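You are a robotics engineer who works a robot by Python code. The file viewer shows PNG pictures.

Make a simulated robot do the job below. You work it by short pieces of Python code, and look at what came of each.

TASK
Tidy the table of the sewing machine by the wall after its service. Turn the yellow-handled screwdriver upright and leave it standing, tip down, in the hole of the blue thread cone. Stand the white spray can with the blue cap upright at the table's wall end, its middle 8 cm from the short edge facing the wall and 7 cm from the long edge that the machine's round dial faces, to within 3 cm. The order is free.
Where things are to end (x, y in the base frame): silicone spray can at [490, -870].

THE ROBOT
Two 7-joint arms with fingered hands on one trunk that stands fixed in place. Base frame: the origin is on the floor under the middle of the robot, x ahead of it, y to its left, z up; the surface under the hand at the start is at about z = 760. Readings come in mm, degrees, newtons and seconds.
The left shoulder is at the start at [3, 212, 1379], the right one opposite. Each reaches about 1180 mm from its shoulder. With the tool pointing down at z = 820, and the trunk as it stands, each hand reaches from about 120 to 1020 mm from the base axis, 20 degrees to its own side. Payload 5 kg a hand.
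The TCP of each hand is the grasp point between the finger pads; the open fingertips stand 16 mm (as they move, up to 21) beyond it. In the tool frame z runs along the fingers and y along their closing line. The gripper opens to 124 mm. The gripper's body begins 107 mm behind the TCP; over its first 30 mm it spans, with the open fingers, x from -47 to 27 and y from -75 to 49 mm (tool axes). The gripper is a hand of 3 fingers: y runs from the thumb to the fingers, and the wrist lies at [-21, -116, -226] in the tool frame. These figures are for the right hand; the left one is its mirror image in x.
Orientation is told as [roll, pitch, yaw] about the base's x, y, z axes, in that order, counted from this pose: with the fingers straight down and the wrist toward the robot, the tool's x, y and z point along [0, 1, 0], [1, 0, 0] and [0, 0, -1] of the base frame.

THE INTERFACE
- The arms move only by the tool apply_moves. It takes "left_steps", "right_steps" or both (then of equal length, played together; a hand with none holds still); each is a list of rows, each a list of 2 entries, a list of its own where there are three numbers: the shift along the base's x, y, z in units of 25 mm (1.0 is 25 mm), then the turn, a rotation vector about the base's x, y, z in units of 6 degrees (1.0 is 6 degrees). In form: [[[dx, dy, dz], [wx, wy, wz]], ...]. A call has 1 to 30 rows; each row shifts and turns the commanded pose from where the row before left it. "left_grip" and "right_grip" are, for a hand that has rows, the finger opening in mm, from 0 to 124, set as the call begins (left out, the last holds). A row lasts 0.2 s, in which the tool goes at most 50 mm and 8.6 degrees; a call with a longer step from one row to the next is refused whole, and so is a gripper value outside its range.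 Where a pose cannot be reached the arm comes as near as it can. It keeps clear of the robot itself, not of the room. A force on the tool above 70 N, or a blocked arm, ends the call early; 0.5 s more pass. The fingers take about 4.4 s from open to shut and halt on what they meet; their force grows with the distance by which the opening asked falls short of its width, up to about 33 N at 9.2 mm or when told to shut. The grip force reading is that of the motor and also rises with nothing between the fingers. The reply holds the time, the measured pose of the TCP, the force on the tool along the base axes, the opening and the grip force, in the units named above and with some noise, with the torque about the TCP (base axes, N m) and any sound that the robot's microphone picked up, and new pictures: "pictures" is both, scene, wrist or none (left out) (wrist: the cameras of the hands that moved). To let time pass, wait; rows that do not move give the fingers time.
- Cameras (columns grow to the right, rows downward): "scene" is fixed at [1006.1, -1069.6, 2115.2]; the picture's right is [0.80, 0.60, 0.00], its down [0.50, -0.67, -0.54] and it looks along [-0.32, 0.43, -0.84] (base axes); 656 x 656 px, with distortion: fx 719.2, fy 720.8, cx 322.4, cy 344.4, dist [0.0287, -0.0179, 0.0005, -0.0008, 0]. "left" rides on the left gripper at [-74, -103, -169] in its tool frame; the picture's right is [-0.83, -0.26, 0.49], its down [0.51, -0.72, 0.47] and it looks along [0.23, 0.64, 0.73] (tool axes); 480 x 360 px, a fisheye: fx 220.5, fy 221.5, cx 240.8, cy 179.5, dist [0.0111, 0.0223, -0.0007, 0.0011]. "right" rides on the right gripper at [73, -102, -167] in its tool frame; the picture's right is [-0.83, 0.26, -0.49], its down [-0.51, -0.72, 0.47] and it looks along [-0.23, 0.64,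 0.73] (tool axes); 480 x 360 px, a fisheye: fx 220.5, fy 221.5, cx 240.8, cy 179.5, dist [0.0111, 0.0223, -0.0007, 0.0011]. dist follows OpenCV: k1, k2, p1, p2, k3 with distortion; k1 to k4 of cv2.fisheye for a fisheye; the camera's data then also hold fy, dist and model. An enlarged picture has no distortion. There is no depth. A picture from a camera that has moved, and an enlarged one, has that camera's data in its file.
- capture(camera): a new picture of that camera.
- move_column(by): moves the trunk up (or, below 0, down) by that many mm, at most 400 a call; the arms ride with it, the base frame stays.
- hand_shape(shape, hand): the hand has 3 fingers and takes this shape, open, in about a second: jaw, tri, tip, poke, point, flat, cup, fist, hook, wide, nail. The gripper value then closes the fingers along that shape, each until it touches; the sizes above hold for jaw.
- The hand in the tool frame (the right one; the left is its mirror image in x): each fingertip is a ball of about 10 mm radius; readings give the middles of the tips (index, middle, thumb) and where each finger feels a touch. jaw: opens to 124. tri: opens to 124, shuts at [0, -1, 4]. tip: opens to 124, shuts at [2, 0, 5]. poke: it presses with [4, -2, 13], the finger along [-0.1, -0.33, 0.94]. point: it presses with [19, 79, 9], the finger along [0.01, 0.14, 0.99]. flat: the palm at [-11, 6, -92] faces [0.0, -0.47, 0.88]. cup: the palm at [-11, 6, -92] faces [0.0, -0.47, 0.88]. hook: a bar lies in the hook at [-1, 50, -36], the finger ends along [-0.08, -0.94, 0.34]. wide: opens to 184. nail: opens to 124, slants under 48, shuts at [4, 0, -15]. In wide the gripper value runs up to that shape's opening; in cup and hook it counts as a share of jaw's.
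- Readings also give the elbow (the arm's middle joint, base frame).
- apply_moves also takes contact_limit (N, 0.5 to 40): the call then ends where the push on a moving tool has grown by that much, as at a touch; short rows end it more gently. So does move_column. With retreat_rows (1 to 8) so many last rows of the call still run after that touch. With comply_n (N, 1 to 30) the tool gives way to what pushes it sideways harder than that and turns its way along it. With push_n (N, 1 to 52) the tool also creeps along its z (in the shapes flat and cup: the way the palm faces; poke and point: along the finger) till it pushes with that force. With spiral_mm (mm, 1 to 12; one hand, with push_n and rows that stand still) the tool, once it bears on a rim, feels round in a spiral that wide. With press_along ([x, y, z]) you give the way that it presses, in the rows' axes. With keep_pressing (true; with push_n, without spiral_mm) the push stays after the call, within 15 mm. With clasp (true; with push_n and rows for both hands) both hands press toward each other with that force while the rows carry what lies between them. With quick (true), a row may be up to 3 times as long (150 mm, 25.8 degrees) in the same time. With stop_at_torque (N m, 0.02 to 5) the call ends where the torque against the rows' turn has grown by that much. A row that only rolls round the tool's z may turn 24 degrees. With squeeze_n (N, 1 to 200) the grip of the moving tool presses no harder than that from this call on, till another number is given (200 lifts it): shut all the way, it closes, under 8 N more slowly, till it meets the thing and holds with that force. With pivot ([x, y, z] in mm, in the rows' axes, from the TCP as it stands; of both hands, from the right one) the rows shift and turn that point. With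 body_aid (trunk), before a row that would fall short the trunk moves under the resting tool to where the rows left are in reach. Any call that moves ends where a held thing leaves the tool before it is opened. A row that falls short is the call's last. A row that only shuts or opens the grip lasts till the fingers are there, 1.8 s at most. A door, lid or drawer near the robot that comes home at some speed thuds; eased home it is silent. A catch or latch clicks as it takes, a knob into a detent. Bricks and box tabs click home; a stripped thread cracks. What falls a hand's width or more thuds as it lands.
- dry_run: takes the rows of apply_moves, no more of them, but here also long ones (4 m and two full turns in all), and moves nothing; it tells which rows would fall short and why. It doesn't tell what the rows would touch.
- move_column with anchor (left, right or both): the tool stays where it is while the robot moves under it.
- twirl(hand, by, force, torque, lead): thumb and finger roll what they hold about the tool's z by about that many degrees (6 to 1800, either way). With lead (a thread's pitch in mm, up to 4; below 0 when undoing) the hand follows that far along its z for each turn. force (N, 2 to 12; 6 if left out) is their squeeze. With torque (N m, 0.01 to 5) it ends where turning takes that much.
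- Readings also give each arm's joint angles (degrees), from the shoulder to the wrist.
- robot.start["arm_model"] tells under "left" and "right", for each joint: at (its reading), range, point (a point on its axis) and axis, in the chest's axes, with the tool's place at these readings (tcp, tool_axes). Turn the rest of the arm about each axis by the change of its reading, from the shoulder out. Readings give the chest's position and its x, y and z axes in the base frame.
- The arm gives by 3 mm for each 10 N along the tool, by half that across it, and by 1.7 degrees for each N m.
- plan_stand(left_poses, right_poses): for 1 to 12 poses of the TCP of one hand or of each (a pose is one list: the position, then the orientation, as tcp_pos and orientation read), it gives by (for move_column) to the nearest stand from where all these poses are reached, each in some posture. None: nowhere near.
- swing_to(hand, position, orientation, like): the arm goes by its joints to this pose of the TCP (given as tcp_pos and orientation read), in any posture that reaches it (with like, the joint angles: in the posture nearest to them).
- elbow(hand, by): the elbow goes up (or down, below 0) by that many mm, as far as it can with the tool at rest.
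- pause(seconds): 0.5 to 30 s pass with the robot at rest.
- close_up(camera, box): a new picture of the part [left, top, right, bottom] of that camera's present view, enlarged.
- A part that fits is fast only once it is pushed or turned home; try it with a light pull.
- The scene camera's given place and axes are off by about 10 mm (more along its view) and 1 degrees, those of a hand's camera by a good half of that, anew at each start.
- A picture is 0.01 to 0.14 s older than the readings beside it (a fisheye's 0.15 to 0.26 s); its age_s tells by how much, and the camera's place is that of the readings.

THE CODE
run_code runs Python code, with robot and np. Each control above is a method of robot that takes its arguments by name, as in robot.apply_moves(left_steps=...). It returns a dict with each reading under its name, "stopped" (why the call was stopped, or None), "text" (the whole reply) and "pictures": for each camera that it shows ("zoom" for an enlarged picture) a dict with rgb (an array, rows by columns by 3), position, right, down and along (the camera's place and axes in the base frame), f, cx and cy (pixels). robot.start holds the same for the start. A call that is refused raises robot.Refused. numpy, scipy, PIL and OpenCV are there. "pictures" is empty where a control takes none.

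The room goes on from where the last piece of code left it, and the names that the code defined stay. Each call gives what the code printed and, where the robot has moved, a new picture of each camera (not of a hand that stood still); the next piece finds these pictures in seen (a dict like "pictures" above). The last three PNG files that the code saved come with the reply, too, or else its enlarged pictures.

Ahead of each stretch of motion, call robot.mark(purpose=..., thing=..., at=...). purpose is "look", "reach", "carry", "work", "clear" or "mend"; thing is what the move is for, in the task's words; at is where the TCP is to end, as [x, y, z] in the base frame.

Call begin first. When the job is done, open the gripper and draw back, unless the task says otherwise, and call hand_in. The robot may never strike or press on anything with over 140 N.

Request:
begin()

```text
The code runs in /workdir/runs/start0.
t: 0.0
left_tcp_pos: [797.6, -40.1, 1141.0]
left_orientation: [0.0, 0.0, 0.1]
left_force: [-0.5, 0.2, 0.3]
left_moment: [0.02, 0.02, 0.0]
left_width: 123.6
left_grip_force: 0.1
left_shape: jaw
left_fingertips: [[-8.7, 71.0, 4.2], [16.2, 71.0, 5.3], [0.1, -72.4, 2.0]]
left_joint angles: [69.7, 13.9, -51.2, 87.1, 28.5, -93.5, 48.2]
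left_elbow: [430.9, 297.6, 1184.9]
right_tcp_pos: [469.0, -535.7, 1172.3]
right_orientation: [0.0, 0.0, 0.1]
right_force: [1.0, 0.3, 0.6]
right_moment: [0.04, -0.02, 0.01]
right_width: 123.9
right_grip_force: 0.1
right_shape: jaw
right_fingertips: [[8.6, 70.3, 3.8], [-16.1, 72.2, 4.7], [-0.1, -71.8, 1.8]]
right_joint angles: [-24.6, 70.0, 46.3, 124.6, 70.3, -75.5, 19.9]
right_elbow: [-48.1, -668.5, 1247.4]
trunk travel left (down, up): [-563.0, 0.0]
chest position: [-17.7, 0.9, 1381.8]
chest axes: [[0.9931, 0.0, -0.1172], [0.0, 1.0, 0.0], [0.1172, 0.0, 0.9931]]
at 0 s; pictures: scene, right, left
```

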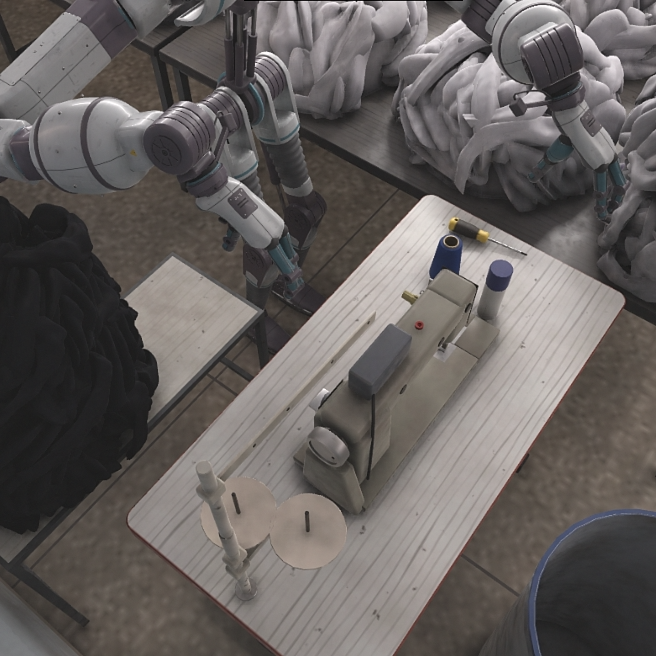

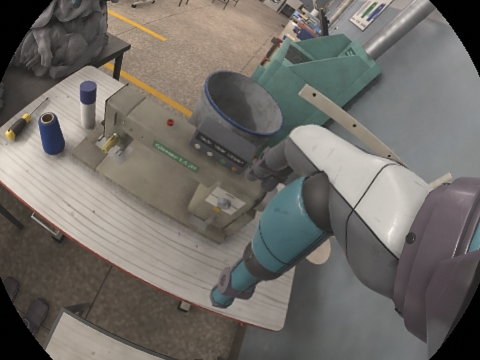

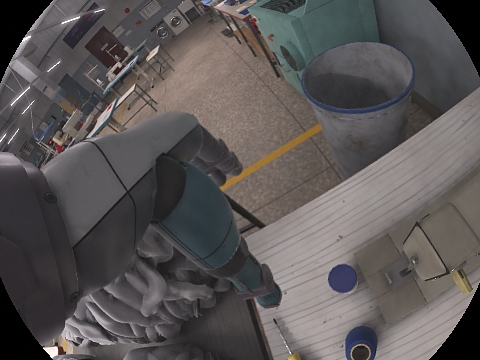

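```python
import json
print(robot.start.keys())
for k,v in robot.start['pictures'].items():
    print(k,{a:b for a,b in v.items() if a!='rgb'})
print(json.dumps(robot.start['arm_model']))
z1=robot.close_up(camera='scene',box=[410,190,560,340])
print({a:b for a,b in z1['pictures']['zoom'].items() if a!='rgb'})
z2=robot.close_up(camera='scene',box=[110,420,346,656])
```

```text
dict_keys(['stopped', 'text', 't', 'left_tcp_pos', 'left_orientation', 'left_force', 'left_moment', 'left_width', 'left_grip_force', 'left_shape', 'left_fingertips', 'left_joint angles', 'left_elbow', 'right_tcp_pos', 'right_orientation', 'right_force', 'right_moment', 'right_width', 'right_grip_force', 'right_shape', 'right_fingertips', 'right_joint angles', 'right_elbow', 'trunk travel left (down, up)', 'chest position', 'chest axes', 'pictures', 'arm_model'])
scene {'position': array([ 1006.1, -1069.6,  2115.2]), 'right': array([0.8014, 0.5981, 0.    ]), 'down': array([ 0.503 , -0.6739, -0.5411]), 'along': array([-0.3237,  0.4337, -0.8409]), 'f': 719.2, 'cx': 322.4, 'cy': 344.4, 'fy': 720.8, 'dist': array([ 0.0287, -0.0179,  0.0005, -0.0008,  0.    ]), 'model': 'radial', 'age_s': 0.014}
right {'position': array([ 367.3, -462.3, 1336.9]), 'right': array([ 0.2624, -0.83  ,  0.4922]), 'down': array([-0.722 , -0.5074, -0.4705]), 'along': array([ 0.6402, -0.2318, -0.7324]), 'f': 220.5, 'cx': 240.8, 'cy': 179.5, 'fy': 221.5, 'dist': array([ 0.0111,  0.0223, -0.0007,  0.0011]), 'model': 'fisheye', 'age_s': 0.169}
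left {'position': array([ 694. , -115.4, 1309.1]), 'right': array([-0.2605, -0.8301, -0.493 ]), 'down': array([-0.7229,  0.5061, -0.4703]), 'along': array([ 0.6399,  0.2339, -0.7319]), 'f': 220.5, 'cx': 240.8, 'cy': 179.5, 'fy': 221.5, 'dist': array([ 0.0111,  0.0223, -0.0007,  0.0011]), 'model': 'fisheye', 'age_s': 0.199}
{"left": {"at": [69.67, 13.86, -51.23, 87.08, 28.49, -93.55, 48.19], "range": [[-66.0, 170.0], [-23.0, 147.0], [-147.0, 147.0], [2.0, 144.0], [-164.0, 164.0], [-115.0, 115.0], [-172.0, 172.0]], "point": [[20.0, 127.9, 0.0], [20.0, 211.7, 0.0], [150.6, 246.1, -48.4], [469.6, 299.2, -142.6], [563.5, 204.0, -84.4], [695.2, -19.3, 67.1], [733.2, -19.3, 27.3]], "axis": [[0.0, -1.0, 0.0], [0.3474, 0.0, 0.9377], [-0.9104, -0.2396, 0.3373], [-0.1302, -0.6079, -0.7833], [-0.4385, 0.7438, -0.5044], [-0.5386, -0.6668, -0.515], [-0.6909, -0.0003, 0.7229]], "slides": [false, false, false, false, false, false, false], "tcp": [836.5, -40.6, -143.4], "tool_axes": [[-0.0004, 1.0, 0.0], [0.9932, 0.0004, 0.1167], [0.1167, 0.0001, -0.9932]]}, "right": {"at": [-24.55, 69.99, 46.27, 124.61, 70.33, -75.52, 19.92], "range": [[-66.0, 170.0], [-23.0, 147.0], [-147.0, 147.0], [2.0, 144.0], [-164.0, 164.0], [-115.0, 115.0], [-172.0, 172.0]], "point": [[20.0, -128.0, 0.0], [20.0, -211.7, 0.0], [-0.4, -346.6, -44.7], [-15.3, -670.1, -137.0], [116.4, -656.3, -76.1], [365.8, -557.1, 58.7], [403.8, -557.1, 18.9]], "axis": [[0.0, -1.0, 0.0], [-0.9096, 0.0, 0.4155], [-0.1422, -0.9396, -0.3112], [-0.3874, -0.2365, 0.8911], [0.8304, 0.3302, 0.4487], [0.2466, -0.9401, 0.2354], [0.6913, 0.0004, -0.7225]], "slides": [false, false, false, false, false, false, false], "tcp": [507.2, -535.7, -151.7], "tool_axes": [[-0.0005, 1.0, 0.0001], [0.9931, 0.0005, 0.1173], [0.1173, 0.0002, -0.9931]]}}
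{'position': array([ 1006.1, -1069.6,  2115.2]), 'right': array([0.8014, 0.5981, 0.    ]), 'down': array([ 0.503 , -0.6739, -0.5411]), 'along': array([-0.3237,  0.4337, -0.8409]), 'f': 3154.5, 'cx': -384.1, 'cy': 675.0, 'age_s': 0.014}
at 0 s; pictures: 002_zoom.png, 003_zoom.png
```

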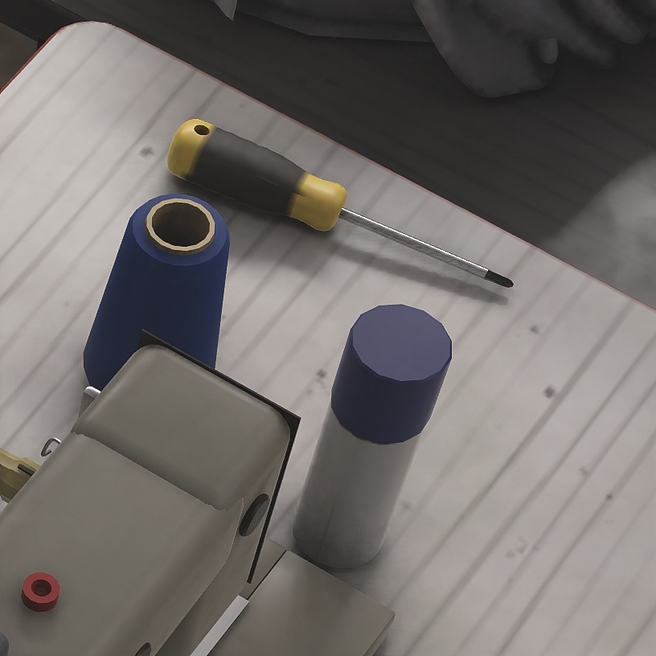

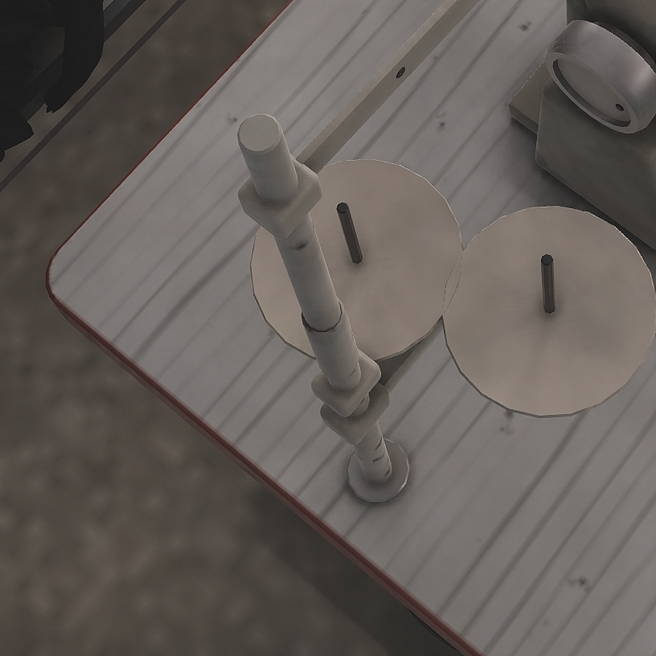

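```python
import cv2
from PIL import Image
from scipy.spatial.transform import Rotation as Rot
def ray(p,u,v):
    fx=p['f'];fy=p.get('fy',fx)
    K=np.array([[fx,0,p['cx']],[0,fy,p['cy']],[0,0,1.]])
    pt=np.array([[[u,v]]],float)
    if p.get('model')=='fisheye':
        x,y=cv2.fisheye.undistortPoints(pt,K,np.array(p['dist'],float))[0,0]
    elif p.get('model')=='radial':
        x,y=cv2.undistortPoints(pt,K,np.array(p['dist'],float))[0,0]
    else:
        x,y=(u-p['cx'])/fx,(v-p['cy'])/fy
    d=x*np.array(p['right'])+y*np.array(p['down'])+np.array(p['along'])
    return np.array(p['position'],float),d/np.linalg.norm(d)
def onz(p,u,v,z):
    o,d=ray(p,u,v);return o+d*(z-o[2])/d[2]
def tri(*rs):
    A=np.zeros((3,3));b=np.zeros(3)
    for o,d in rs:
        M=np.eye(3)-np.outer(d,d);A+=M;b+=M@o
    x=np.linalg.solve(A,b)
    return x,[float(np.linalg.norm(np.cross(x-o,d))) for o,d in rs]
def proj(p,X):
    X=np.atleast_2d(np.array(X,float))
    R=np.array([p['right'],p['down'],p['along']]);c=(X-np.array(p['position']))@R.T
    fx=p['f'];fy=p.get('fy',fx)
    if p.get('model')=='fisheye':
        r=np.hypot(c[:,0],c[:,1]);th=np.arctan2(r,c[:,2]);k=p['dist']
        td=th*(1+k[0]*th**2+k[1]*th**4+k[2]*th**6+k[3]*th**8)
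        x=c[:,0]/np.maximum(r,1e-9)*td;y=c[:,1]/np.maximum(r,1e-9)*td
    else:
        x=c[:,0]/c[:,2];y=c[:,1]/c[:,2]
        if p.get('model')=='radial':
            k=p['dist'];r2=x*x+y*y;f=1+k[0]*r2+k[1]*r2*r2
            x,y=x*f+2*k[2]*x*y+k[3]*(r2+2*x*x),y*f+k[2]*(r2+2*y*y)+2*k[3]*x*y
    return np.c_[x*fx+p['cx'],y*fy+p['cy']]
np.set_printoptions(precision=1,suppress=True,linewidth=150)
S0=robot.start['pictures']
Z1=z1['pictures']['zoom'];Z2=z2['pictures']['zoom']
Z3=robot.close_up(camera='right',box=[0,65,130,175])['pictures']['zoom']
Z4=robot.close_up(camera='left',box=[260,240,420,360])['pictures']['zoom']
Z5=robot.close_up(camera='right',box=[200,60,480,360])['pictures']['zoom']
for z in (Z3,Z4,Z5): print({a:b for a,b in z.items() if a!='rgb'},z['rgb'].shape)
for uv in [(128,522),(428,194),(626,298),(280,655),(395,655)]:
    print(uv,onz(S0['scene'],*uv,760))
```

```text
{'position': array([ 367.3, -462.3, 1336.9]), 'right': array([ 0.3, -0.8,  0.5]), 'down': array([-0.7, -0.5, -0.5]), 'along': array([ 0.6, -0.2, -0.7]), 'f': 226.2, 'cx': 484.8, 'cy': 484.8, 'age_s': 0.169} (480, 480, 3)
{'position': array([ 694. , -115.4, 1309.1]), 'right': array([-0.3, -0.8, -0.5]), 'down': array([-0.7,  0.5, -0.5]), 'along': array([ 0.6,  0.2, -0.7]), 'f': 370.6, 'cx': -33.2, 'cy': -69.4, 'age_s': 0.199} (480, 480, 3)
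{'position': array([ 367.3, -462.3, 1336.9]), 'right': array([ 0.3, -0.8,  0.5]), 'down': array([-0.7, -0.5, -0.5]), 'along': array([ 0.6, -0.2, -0.7]), 'f': 111.9, 'cx': 239.8, 'cy': 239.8, 'age_s': 0.169} (480, 480, 3)
(128, 522) [ 427.1 -920.   760. ]
(428, 194) [427.3 162.3 760. ]
(626, 298) [974.3 155.2 760. ]
(280, 655) [ 810.3 -930.8  760. ]
(395, 655) [ 971.4 -810.6  760. ]
at 0 s; pictures: 004_zoom.png, 005_zoom.png, 006_zoom.png
```

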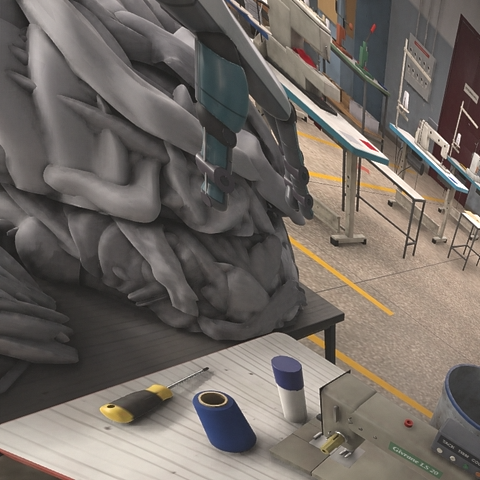

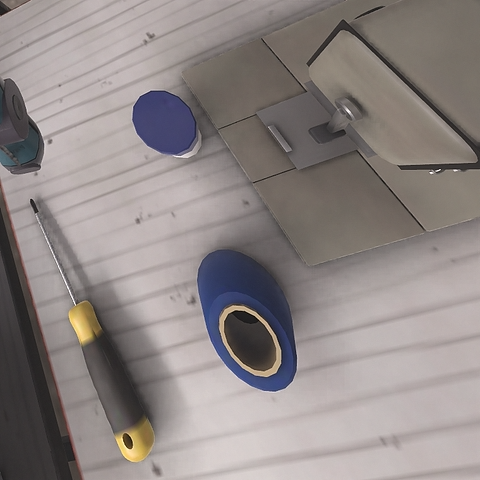

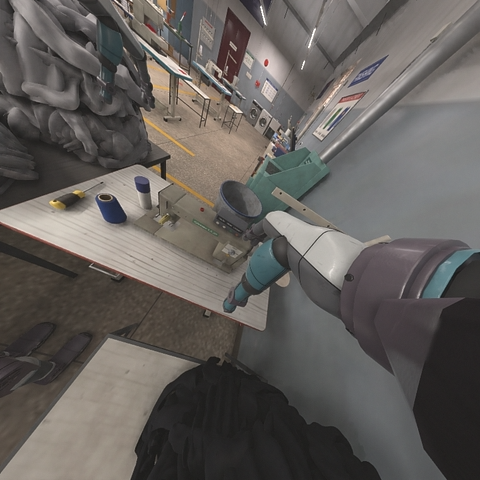

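```python
F={'cone':[(181,225),(213,400),(250,340)],'can':[(401,341),(287,364),(164,122)],'tip':[(512,284),(208,368),(31,199)],'junc':[(342,212),(168,388),(76,305)],'hole':[(202,130),(118,407),(127,441)]}
for k,v in F.items():
    rs=[ray(p,*uv) for p,uv in zip((Z1,Z3,Z4),v)]
    print(k,tri(*rs),'| s+l',tri(rs[0],rs[2]),'| r+l',tri(rs[1],rs[2]))
print('red',tri(ray(Z1,41,589),ray(Z3,409,423)))
Z6=robot.close_up(camera='scene',box=[290,260,520,520])['pictures']['zoom']
Image.fromarray(S0['right']['rgb']).resize((1440,1080),Image.LANCZOS).save('r.png')
Image.fromarray(S0['scene']['rgb']).resize((1312,1312),Image.LANCZOS).save('s.png')
Image.fromarray(Z6['rgb']).save('z6.png')
```

```text
cone (array([604. , -73.1, 894. ]), [17.166979387491644, 15.663302491154, 2.216754929594253]) | s+l (array([611.9, -77.8, 926.2]), [1.9857864899211937, 1.985786489920908]) | r+l (array([602.7, -76.6, 878.5]), [4.446344349634888, 4.446344349634871])
can (array([736.1, -97.2, 924.8]), [16.328079445052833, 14.759164045371843, 2.7667181168363046]) | s+l (array([736.6, -97.6, 947.2]), [5.550248916297442, 5.5502489162973845]) | r+l (array([ 738.1, -100.7,  909.1]), [3.842896973099328, 3.8428969730994686])
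tip (array([730.7,  99. , 772.7]), [17.832159734058706, 15.030635589432077, 4.483417930719945]) | s+l (array([731.8,  87.2, 806.4]), [7.925283053055711, 7.925283053056079]) | r+l (array([731.6,  97.9, 757.4]), [5.494388213812564, 5.494388213812557])
junc (array([633.9,  79. , 785.3]), [16.869366510010483, 16.438233382750894, 4.627363861550196]) | s+l (array([639.3,  66.1, 823.2]), [5.566174893462091, 5.5661748934618975]) | r+l (array([633. ,  77.3, 771.5]), [7.838491464401675, 7.838491464401911])
hole (array([549.8,  64.8, 805.3]), [18.440310600600142, 19.45906973648145, 3.7568339000877855]) | s+l (array([561.3,  49.2, 850.9]), [1.9803340564693874, 1.9803340564695726]) | r+l (array([548.1,  63.6, 789.1]), [9.52173008349963, 9.5217300834998])
red (array([ 696.9, -370.9, 1008.5]), [13.00124616736375, 13.001246167364025])
at 0 s; pictures: r.png, s.png, z6.png
```

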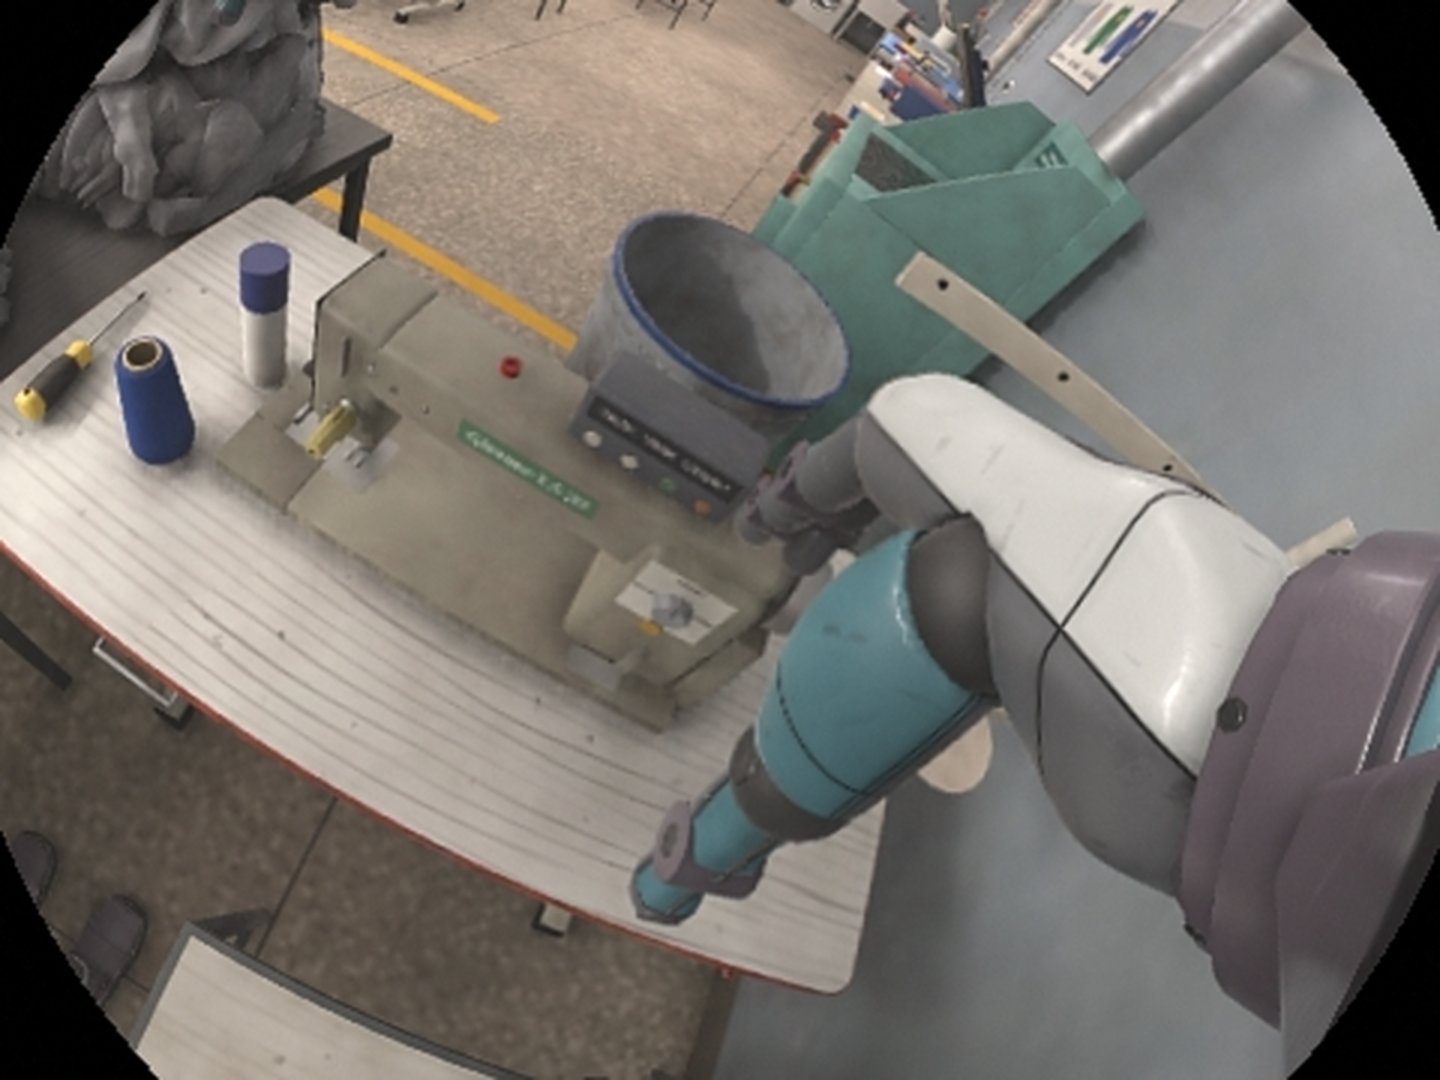

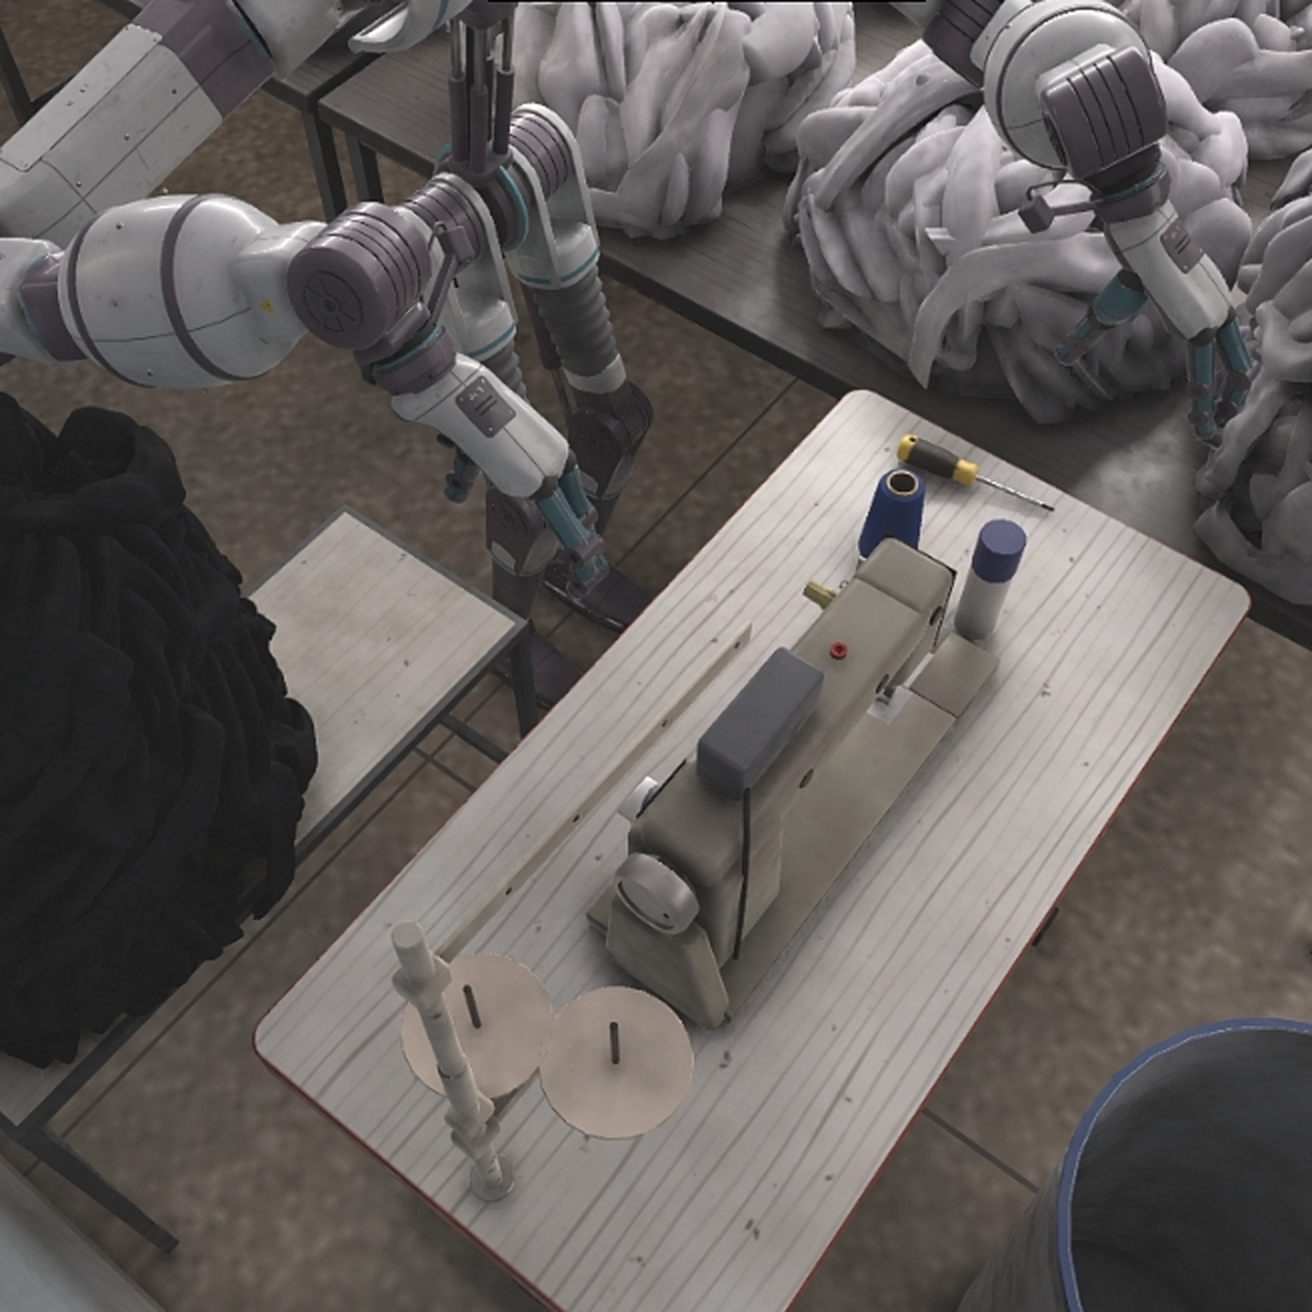

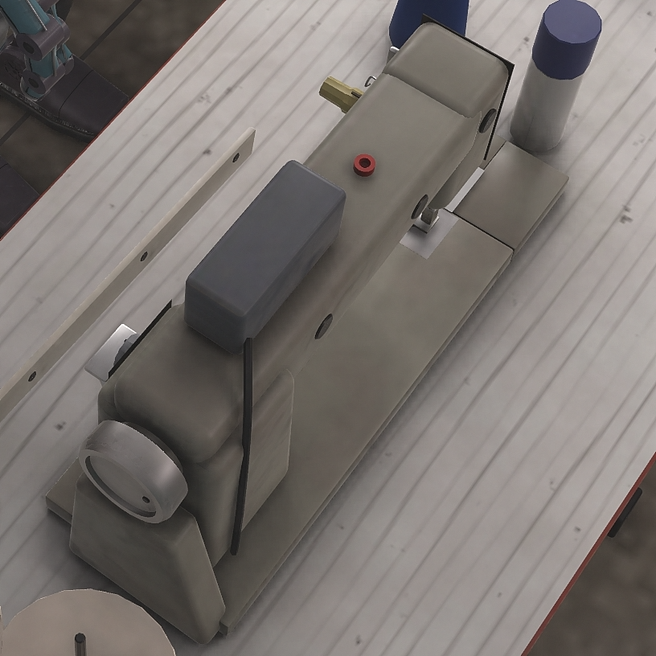

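```python
def zoom(cam,box): return robot.close_up(camera=cam,box=box)['pictures']['zoom']
def save(p,name,s=2,gain=1.0):
    im=np.clip(p['rgb'].astype(float)*gain,0,255).astype(np.uint8)
    Image.fromarray(im).resize((int(im.shape[1]*s),int(im.shape[0]*s)),Image.LANCZOS).save(name)
A1=zoom('scene',[425,205,535,315]);A2=zoom('right',[0,78,104,160]);A3=zoom('left',[265,250,395,360])
save(A1,'a1.png',1.5);save(A2,'a2.png');save(A3,'a3.png')
for z in (A1,A2,A3): print(z['f'],z['cx'],z['cy'])
for uv in [(0,583),(65,656)]: print(onz(S0['scene'],*uv,0))
for uv in [(237,360),(247,325)]: print(onz(S0['right'],*uv,0))
```

```text
4301.6 -613.5 831.1
234.8 503.4 503.4
489.1 -56.0 -153.1
[  -63.  -1180.3     0. ]
[  232.5 -1202.4     0. ]
[  245.8 -1264.9     0. ]
[  489.6 -1265.3     0. ]
at 0 s; pictures: a1.png, a2.png, a3.png
```

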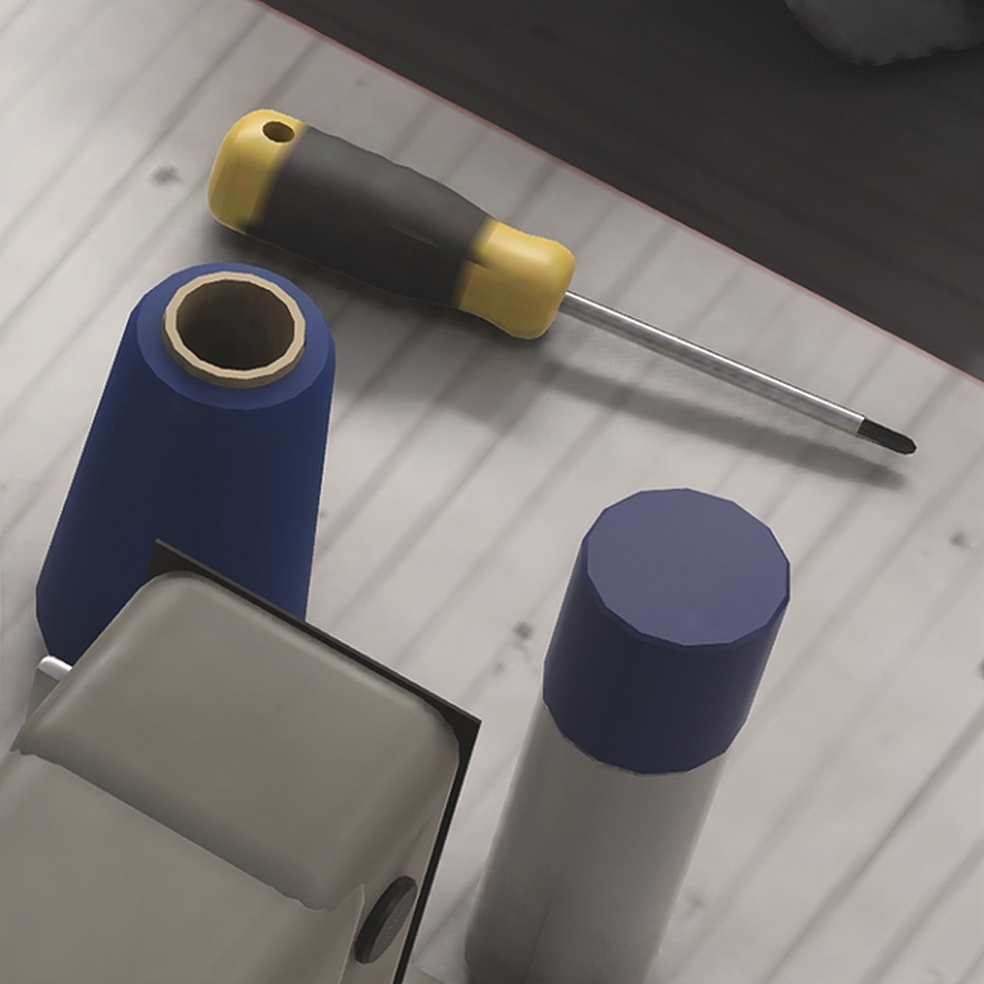

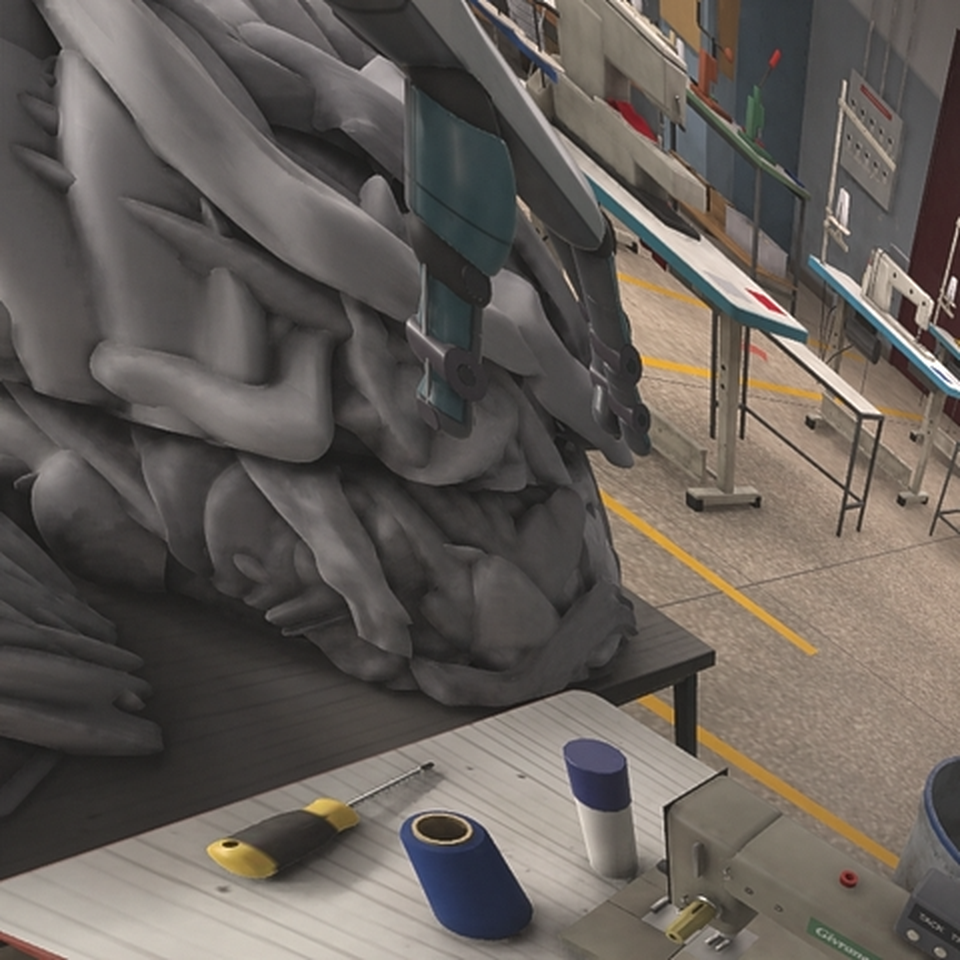

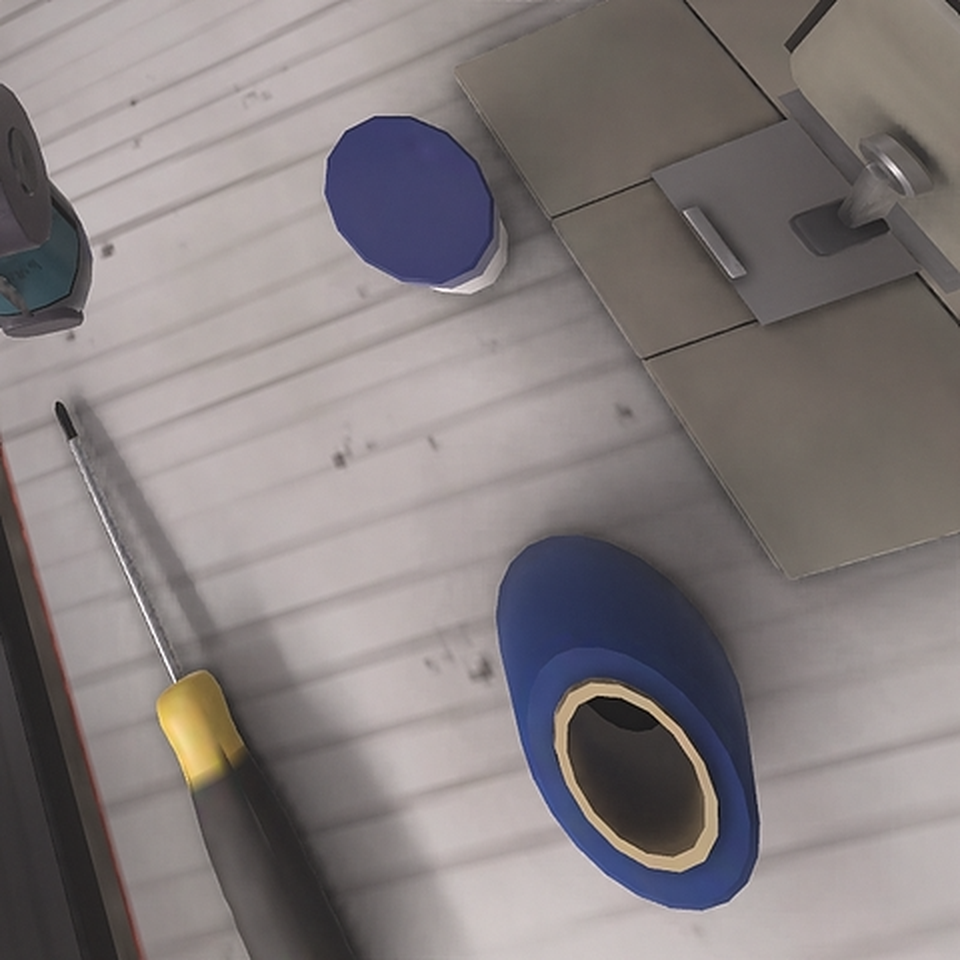

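```python
from scipy.optimize import least_squares
R0=np.array([[0,1,0],[1,0,0],[0,0,-1.]]).T
def toolR(o): return Rot.from_euler('xyz',o,degrees=True).as_matrix()@R0
def orient(R): return Rot.from_matrix(R@R0.T).as_euler('xyz',degrees=True)
CAL={'scene':np.zeros(6),'left':np.zeros(6),'right':np.zeros(6)}
def fix(p,cam,c=None):
    c=CAL[cam] if c is None else c
    M=np.array([p['right'],p['down'],p['along']],float).T
    M2=M@Rot.from_rotvec(np.radians(c[3:])).as_matrix()
    q=dict(p);q['position']=np.array(p['position'])+M@c[:3];q['right'],q['down'],q['along']=M2.T
    return q
OBS=[];LIN=[]
def add(p,cam,s,sig=1.5,**kw):
    for k,uv in kw.items(): OBS.append((k,p,cam,(np.array(uv,float)+0.5)/s-0.5,sig))
def addl(p,cam,s,name,pts,sig=1.5):
    for uv in pts: LIN.append((name,p,cam,(np.array(uv,float)+0.5)/s-0.5,sig))
add(A1,'scene',1.5,0.7,cone=(234,323),can=(688,566),tip=(915,447),hole=(279,131),k1=(164,175),k2=(523,630),k3=(960,540),h1=(480,721),h2=(157,540),bt=(861,427))
add(A2,'right',2,1.2,cone=(442,828),can=(595,757),tip=(433,764),hole=(230,844),k1=(223,889),k3=(470,768),k4=(522,775),h1=(726,770),h2=(665,806),red=(849,877))
add(A3,'left',2,0.7,cone=(636,776),can=(409,199),tip=(58,402),k2=(339,459),k3=(70,336),k4=(107,250),bt=(72,438))
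add(A1,'scene',1.5,2,junc=(566,297));add(A2,'right',2,3,junc=(347,805));add(A3,'left',2,1,junc=(177,680))
add(Z1,'scene',1,1,k4=(549,391),red=(41,589));add(Z4,'left',1,1,hole=(127,441))
add(Z6,'scene',1,1,b1=(236,157),b2=(144,256),b3=(32,376));add(S0['right'],'right',3,1.5,b1=(943,285),b2=(1063,377),b3=(1167,467))
addl(Z2,'scene',1,'x0',[(290,3),(56,255)]);addl(Z2,'scene',1,'y0',[(65,305),(482,655)])
addl(Z1,'scene',1,'x0',[(0,93),(55,33)]);addl(Z1,'scene',1,'y1',[(125,30),(655,311)])
addl(Z6,'scene',1,'x0',[(0,239),(223,0)]);addl(Z6,'scene',1,'x1',[(655,455),(524,655)])
addl(S0['right'],'right',3,'x0',[(0,542),(335,785),(640,932),(820,988)],2.5);addl(S0['right'],'right',3,'y0',[(855,965),(885,810)],2.5)
addl(A2,'right',2,'y1',[(0,882),(555,693)],2.5);addl(A2,'right',2,'x0',[(0,932),(65,959)])
addl(A3,'left',2,'y1',[(0,440),(143,959)]);addl(S0['left'],'left',1,'x1',[(260,229),(479,89)],4)
KNOWN={}
st=robot.start
for h in ('left','right'):
    KNOWN[h+'_th']=np.array(st[h+'_tcp_pos'])+toolR(st[h+'_orientation'])@np.array(st[h+'_fingertips'][2])
add(A2,'right',2,4,left_th=(445,415));add(S0['scene'],'scene',2,4,left_th=(1068,355),right_th=(457,490))
def ba(verbose=True):
    names=sorted({o[0] for o in OBS}-set(KNOWN))
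    X0=[tri(*[ray(fix(o[1],o[2]),*o[3]) for o in OBS if o[0]==n])[0] for n in names]
    cams=['scene','left','right']
    x0=np.r_[np.concatenate([CAL[c] for c in cams]),[420,970,-950,150,760],np.concatenate(X0)]
    def res(x):
        C={c:x[6*i:6*i+6] for i,c in enumerate(cams)};L=dict(zip(['x0','x1','y0','y1','z'],x[18:23]))
        P=dict(zip(names,x[23:].reshape(-1,3)));P.update(KNOWN)
        r=[C['scene']/np.array([8,8,15,.8,.8,.8]),C['left']/np.array([4,4,6,.5,.5,.5]),C['right']/np.array([4,4,6,.5,.5,.5]),[(L['x0']-420)/4,(L['y0']+950)/4,(L['z']-760)/3]]
        for n,p,cam,uv,s in OBS:
            o,d=ray(fix(p,cam,C[cam]),*uv);r.append(np.cross(P[n]-o,d)/s)
        for n in names:
            if n[0]=='k': r.append([(P[n][2]-L['z'])/0.3])
        for n,p,cam,uv,s in LIN:
            X=onz(fix(p,cam,C[cam]),*uv,L['z']);r.append([(X[0 if n[0]=='x' else 1]-L[n])/s])
        return np.concatenate(r)
    s=least_squares(res,x0,loss='soft_l1')
    for i,c in enumerate(cams): CAL[c]=s.x[6*i:6*i+6]
    P=dict(zip(names,s.x[23:].reshape(-1,3)))
    if verbose:
        print('cost',s.cost,'max',np.abs(s.fun).max(),len(s.fun));print({k:np.round(v,2).tolist() for k,v in CAL.items()});print('table',s.x[18:23])
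        for n in names: print(n,P[n])
    return P
P=ba()
```

```text
cost 12.892734680616321 max 2.627835402227619 177
{'scene': [-5.84, 5.8, -7.67, -0.42, -0.14, -0.53], 'left': [-7.76, 2.33, -1.45, 0.26, 0.03, -0.08], 'right': [1.76, -5.59, -15.77, -0.09, -0.25, -0.19]}
table [ 423.7  977.8 -946.7  143.4  760.1]
b1 [ 700.5 -560.3 1233.6]
b2 [ 700.4 -650.5 1240.1]
b3 [ 700.3 -750.6 1247.8]
bt [714.9 104.8 765.4]
can [735.9 -91.8 918.1]
cone [601.3 -67.4 887.5]
h1 [ 739.2 -221.4  997.1]
h2 [ 657.8 -223.8 1000.5]
hole [542.6  78.2 790.6]
junc [630.2  89.1 774.5]
k1 [515.2  71.5 760.1]
k2 [676.5  -6.5 760.1]
k3 [753.4  91.3 760.1]
k4 [781.   57.8 760.2]
red [ 699.5 -371.2 1003.2]
tip [729.8 106.4 765.7]
at 0 s; pictures: none, as the robot has not moved
```

```python
a1=fix(A1,'scene');a3=fix(A3,'left');z2=fix(Z2,'scene');z6=fix(Z6,'scene');sc=fix(S0['scene'],'scene');rc=fix(S0['right'],'right');z4=fix(Z4,'left')
def dist(p,s,a,b,z): return np.linalg.norm(onz(p,a[0]/s,a[1]/s,z)-onz(p,b[0]/s,b[1]/s,z))
print('hole d',dist(a1,1.5,(175,323),(294,323),887),'tube',dist(a1,1.5,(164,323),(305,323),887),'can d',dist(a1,1.5,(585,566),(791,566),918))
print('handle outline')
for uv in [(68,312),(89,301),(78,342),(104,332),(90,380),(128,370),(115,433),(147,419),(138,462)]: print(uv,onz(z4,*uv,777))
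print('pole base',onz(z2,378,469,762))
for z in (850,900,950,1000): print(z,'disc',onz(z2,357,261,z),onz(z2,548,310,z),'edge',onz(z2,275,195,z),'right cam',onz(rc,955/3,792/3,z),onz(rc,992/3,750/3,z))
print('box top',[onz(z6,*uv,1070) for uv in [(292,160),(346,195),(187,277),(240,318)]])
print('box', tri(ray(z6,292,162),ray(rc,618/3,352/3)), 'dial',tri(ray(z6,105,350),ray(rc,672/3,610/3)),'tens',tri(ray(z6,324,86),ray(rc,316/3,447/3)))
print(robot.plan_stand(right_poses=[[736,-92,860,0,0,20],[736,-92,1130,0,0,20],[490,-870,860,0,0,-40]],left_poses=[[575,80,778,0,0,-80],[601,-67,950,*orient(np.array([[0,0,-1],[1,0,0],[0,-1,0]]).T)]])['text'])
```

```text
hole d 29.60270109685335 tube 35.07546938440641 can d 48.70241680351924
handle outline
(68, 312) [626.3 100.  777. ]
(89, 301) [629.6  73.5 777. ]
(78, 342) [603.9  99.4 777. ]
(104, 332) [605.7  69.2 777. ]
(90, 380) [577.8  99.4 777. ]
(128, 370) [578.1  59.  777. ]
(115, 433) [544.1  91.6 777. ]
(147, 419) [548.  58. 777.]
(138, 462) [526.5  79.4 777. ]
pole base [ 698.7 -899.7  762. ]
850 disc [ 621.8 -819.1  850. ] [ 740.8 -769.2  850. ] edge [ 548.9 -817.8  850. ] right cam [ 658.9 -972.2  850. ] [  735.2 -1030.6   850. ]
900 disc [ 636.9 -829.4  900. ] [ 751.2 -781.5  900. ] edge [ 567.  -828.1  900. ] right cam [ 629.3 -920.9  900. ] [ 698.  -973.5  900. ]
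950 disc [ 652.1 -839.6  950. ] [ 761.7 -793.7  950. ] edge [ 585.  -838.5  950. ] right cam [ 599.7 -869.6  950. ] [ 660.8 -916.4  950. ]
1000 disc [ 667.3 -849.9 1000. ] [ 772.2 -806.  1000. ] edge [ 603.1 -848.8 1000. ] right cam [ 570.1 -818.3 1000. ] [ 623.6 -859.3 1000. ]
box top [array([ 676.3, -442.4, 1070. ]), array([ 722.1, -443.9, 1070. ]), array([ 673.8, -562.7, 1070. ]), array([ 719.9, -566.8, 1070. ])]
box (array([ 680.7, -441.2, 1077.7]), [6.606924285712479, 6.606924285712512]) dial (array([ 625.8, -575.6,  938.4]), [9.86369033057278, 9.863690330572664]) tens (array([ 606.5, -269.2,  913.4]), [1.3536373527772787, 1.3536373527773886])
by: -100.0
at 0 s; pictures: scene
```

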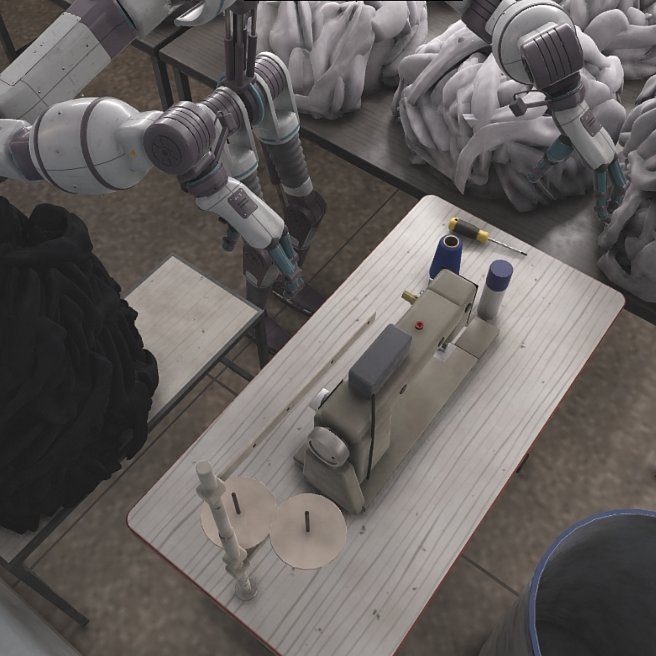

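```python
B1=zoom('scene',[380,0,656,276]);B2=zoom('right',[0,0,140,110]);B3=zoom('left',[60,200,280,360])
save(B1,'b1.png',1.5,1.2);save(B2,'b2.png',2,1.5);save(B3,'b3.png',2,1.5)
for uv in [(530,210),(460,192),(400,150),(600,250),(640,300),(320,118)]: print(uv,onz(sc,*uv,760))
```

```text
(530, 210) [663.5 245.5 760. ]
(460, 192) [490.1 191.5 760. ]
(400, 150) [281.  225.4 760. ]
(600, 250) [861.6 232.6 760. ]
(640, 300) [1001.2  151.1  760. ]
(320, 118) [ 33.4 195.  760. ]
at 0 s; pictures: b1.png, b2.png, b3.png
```

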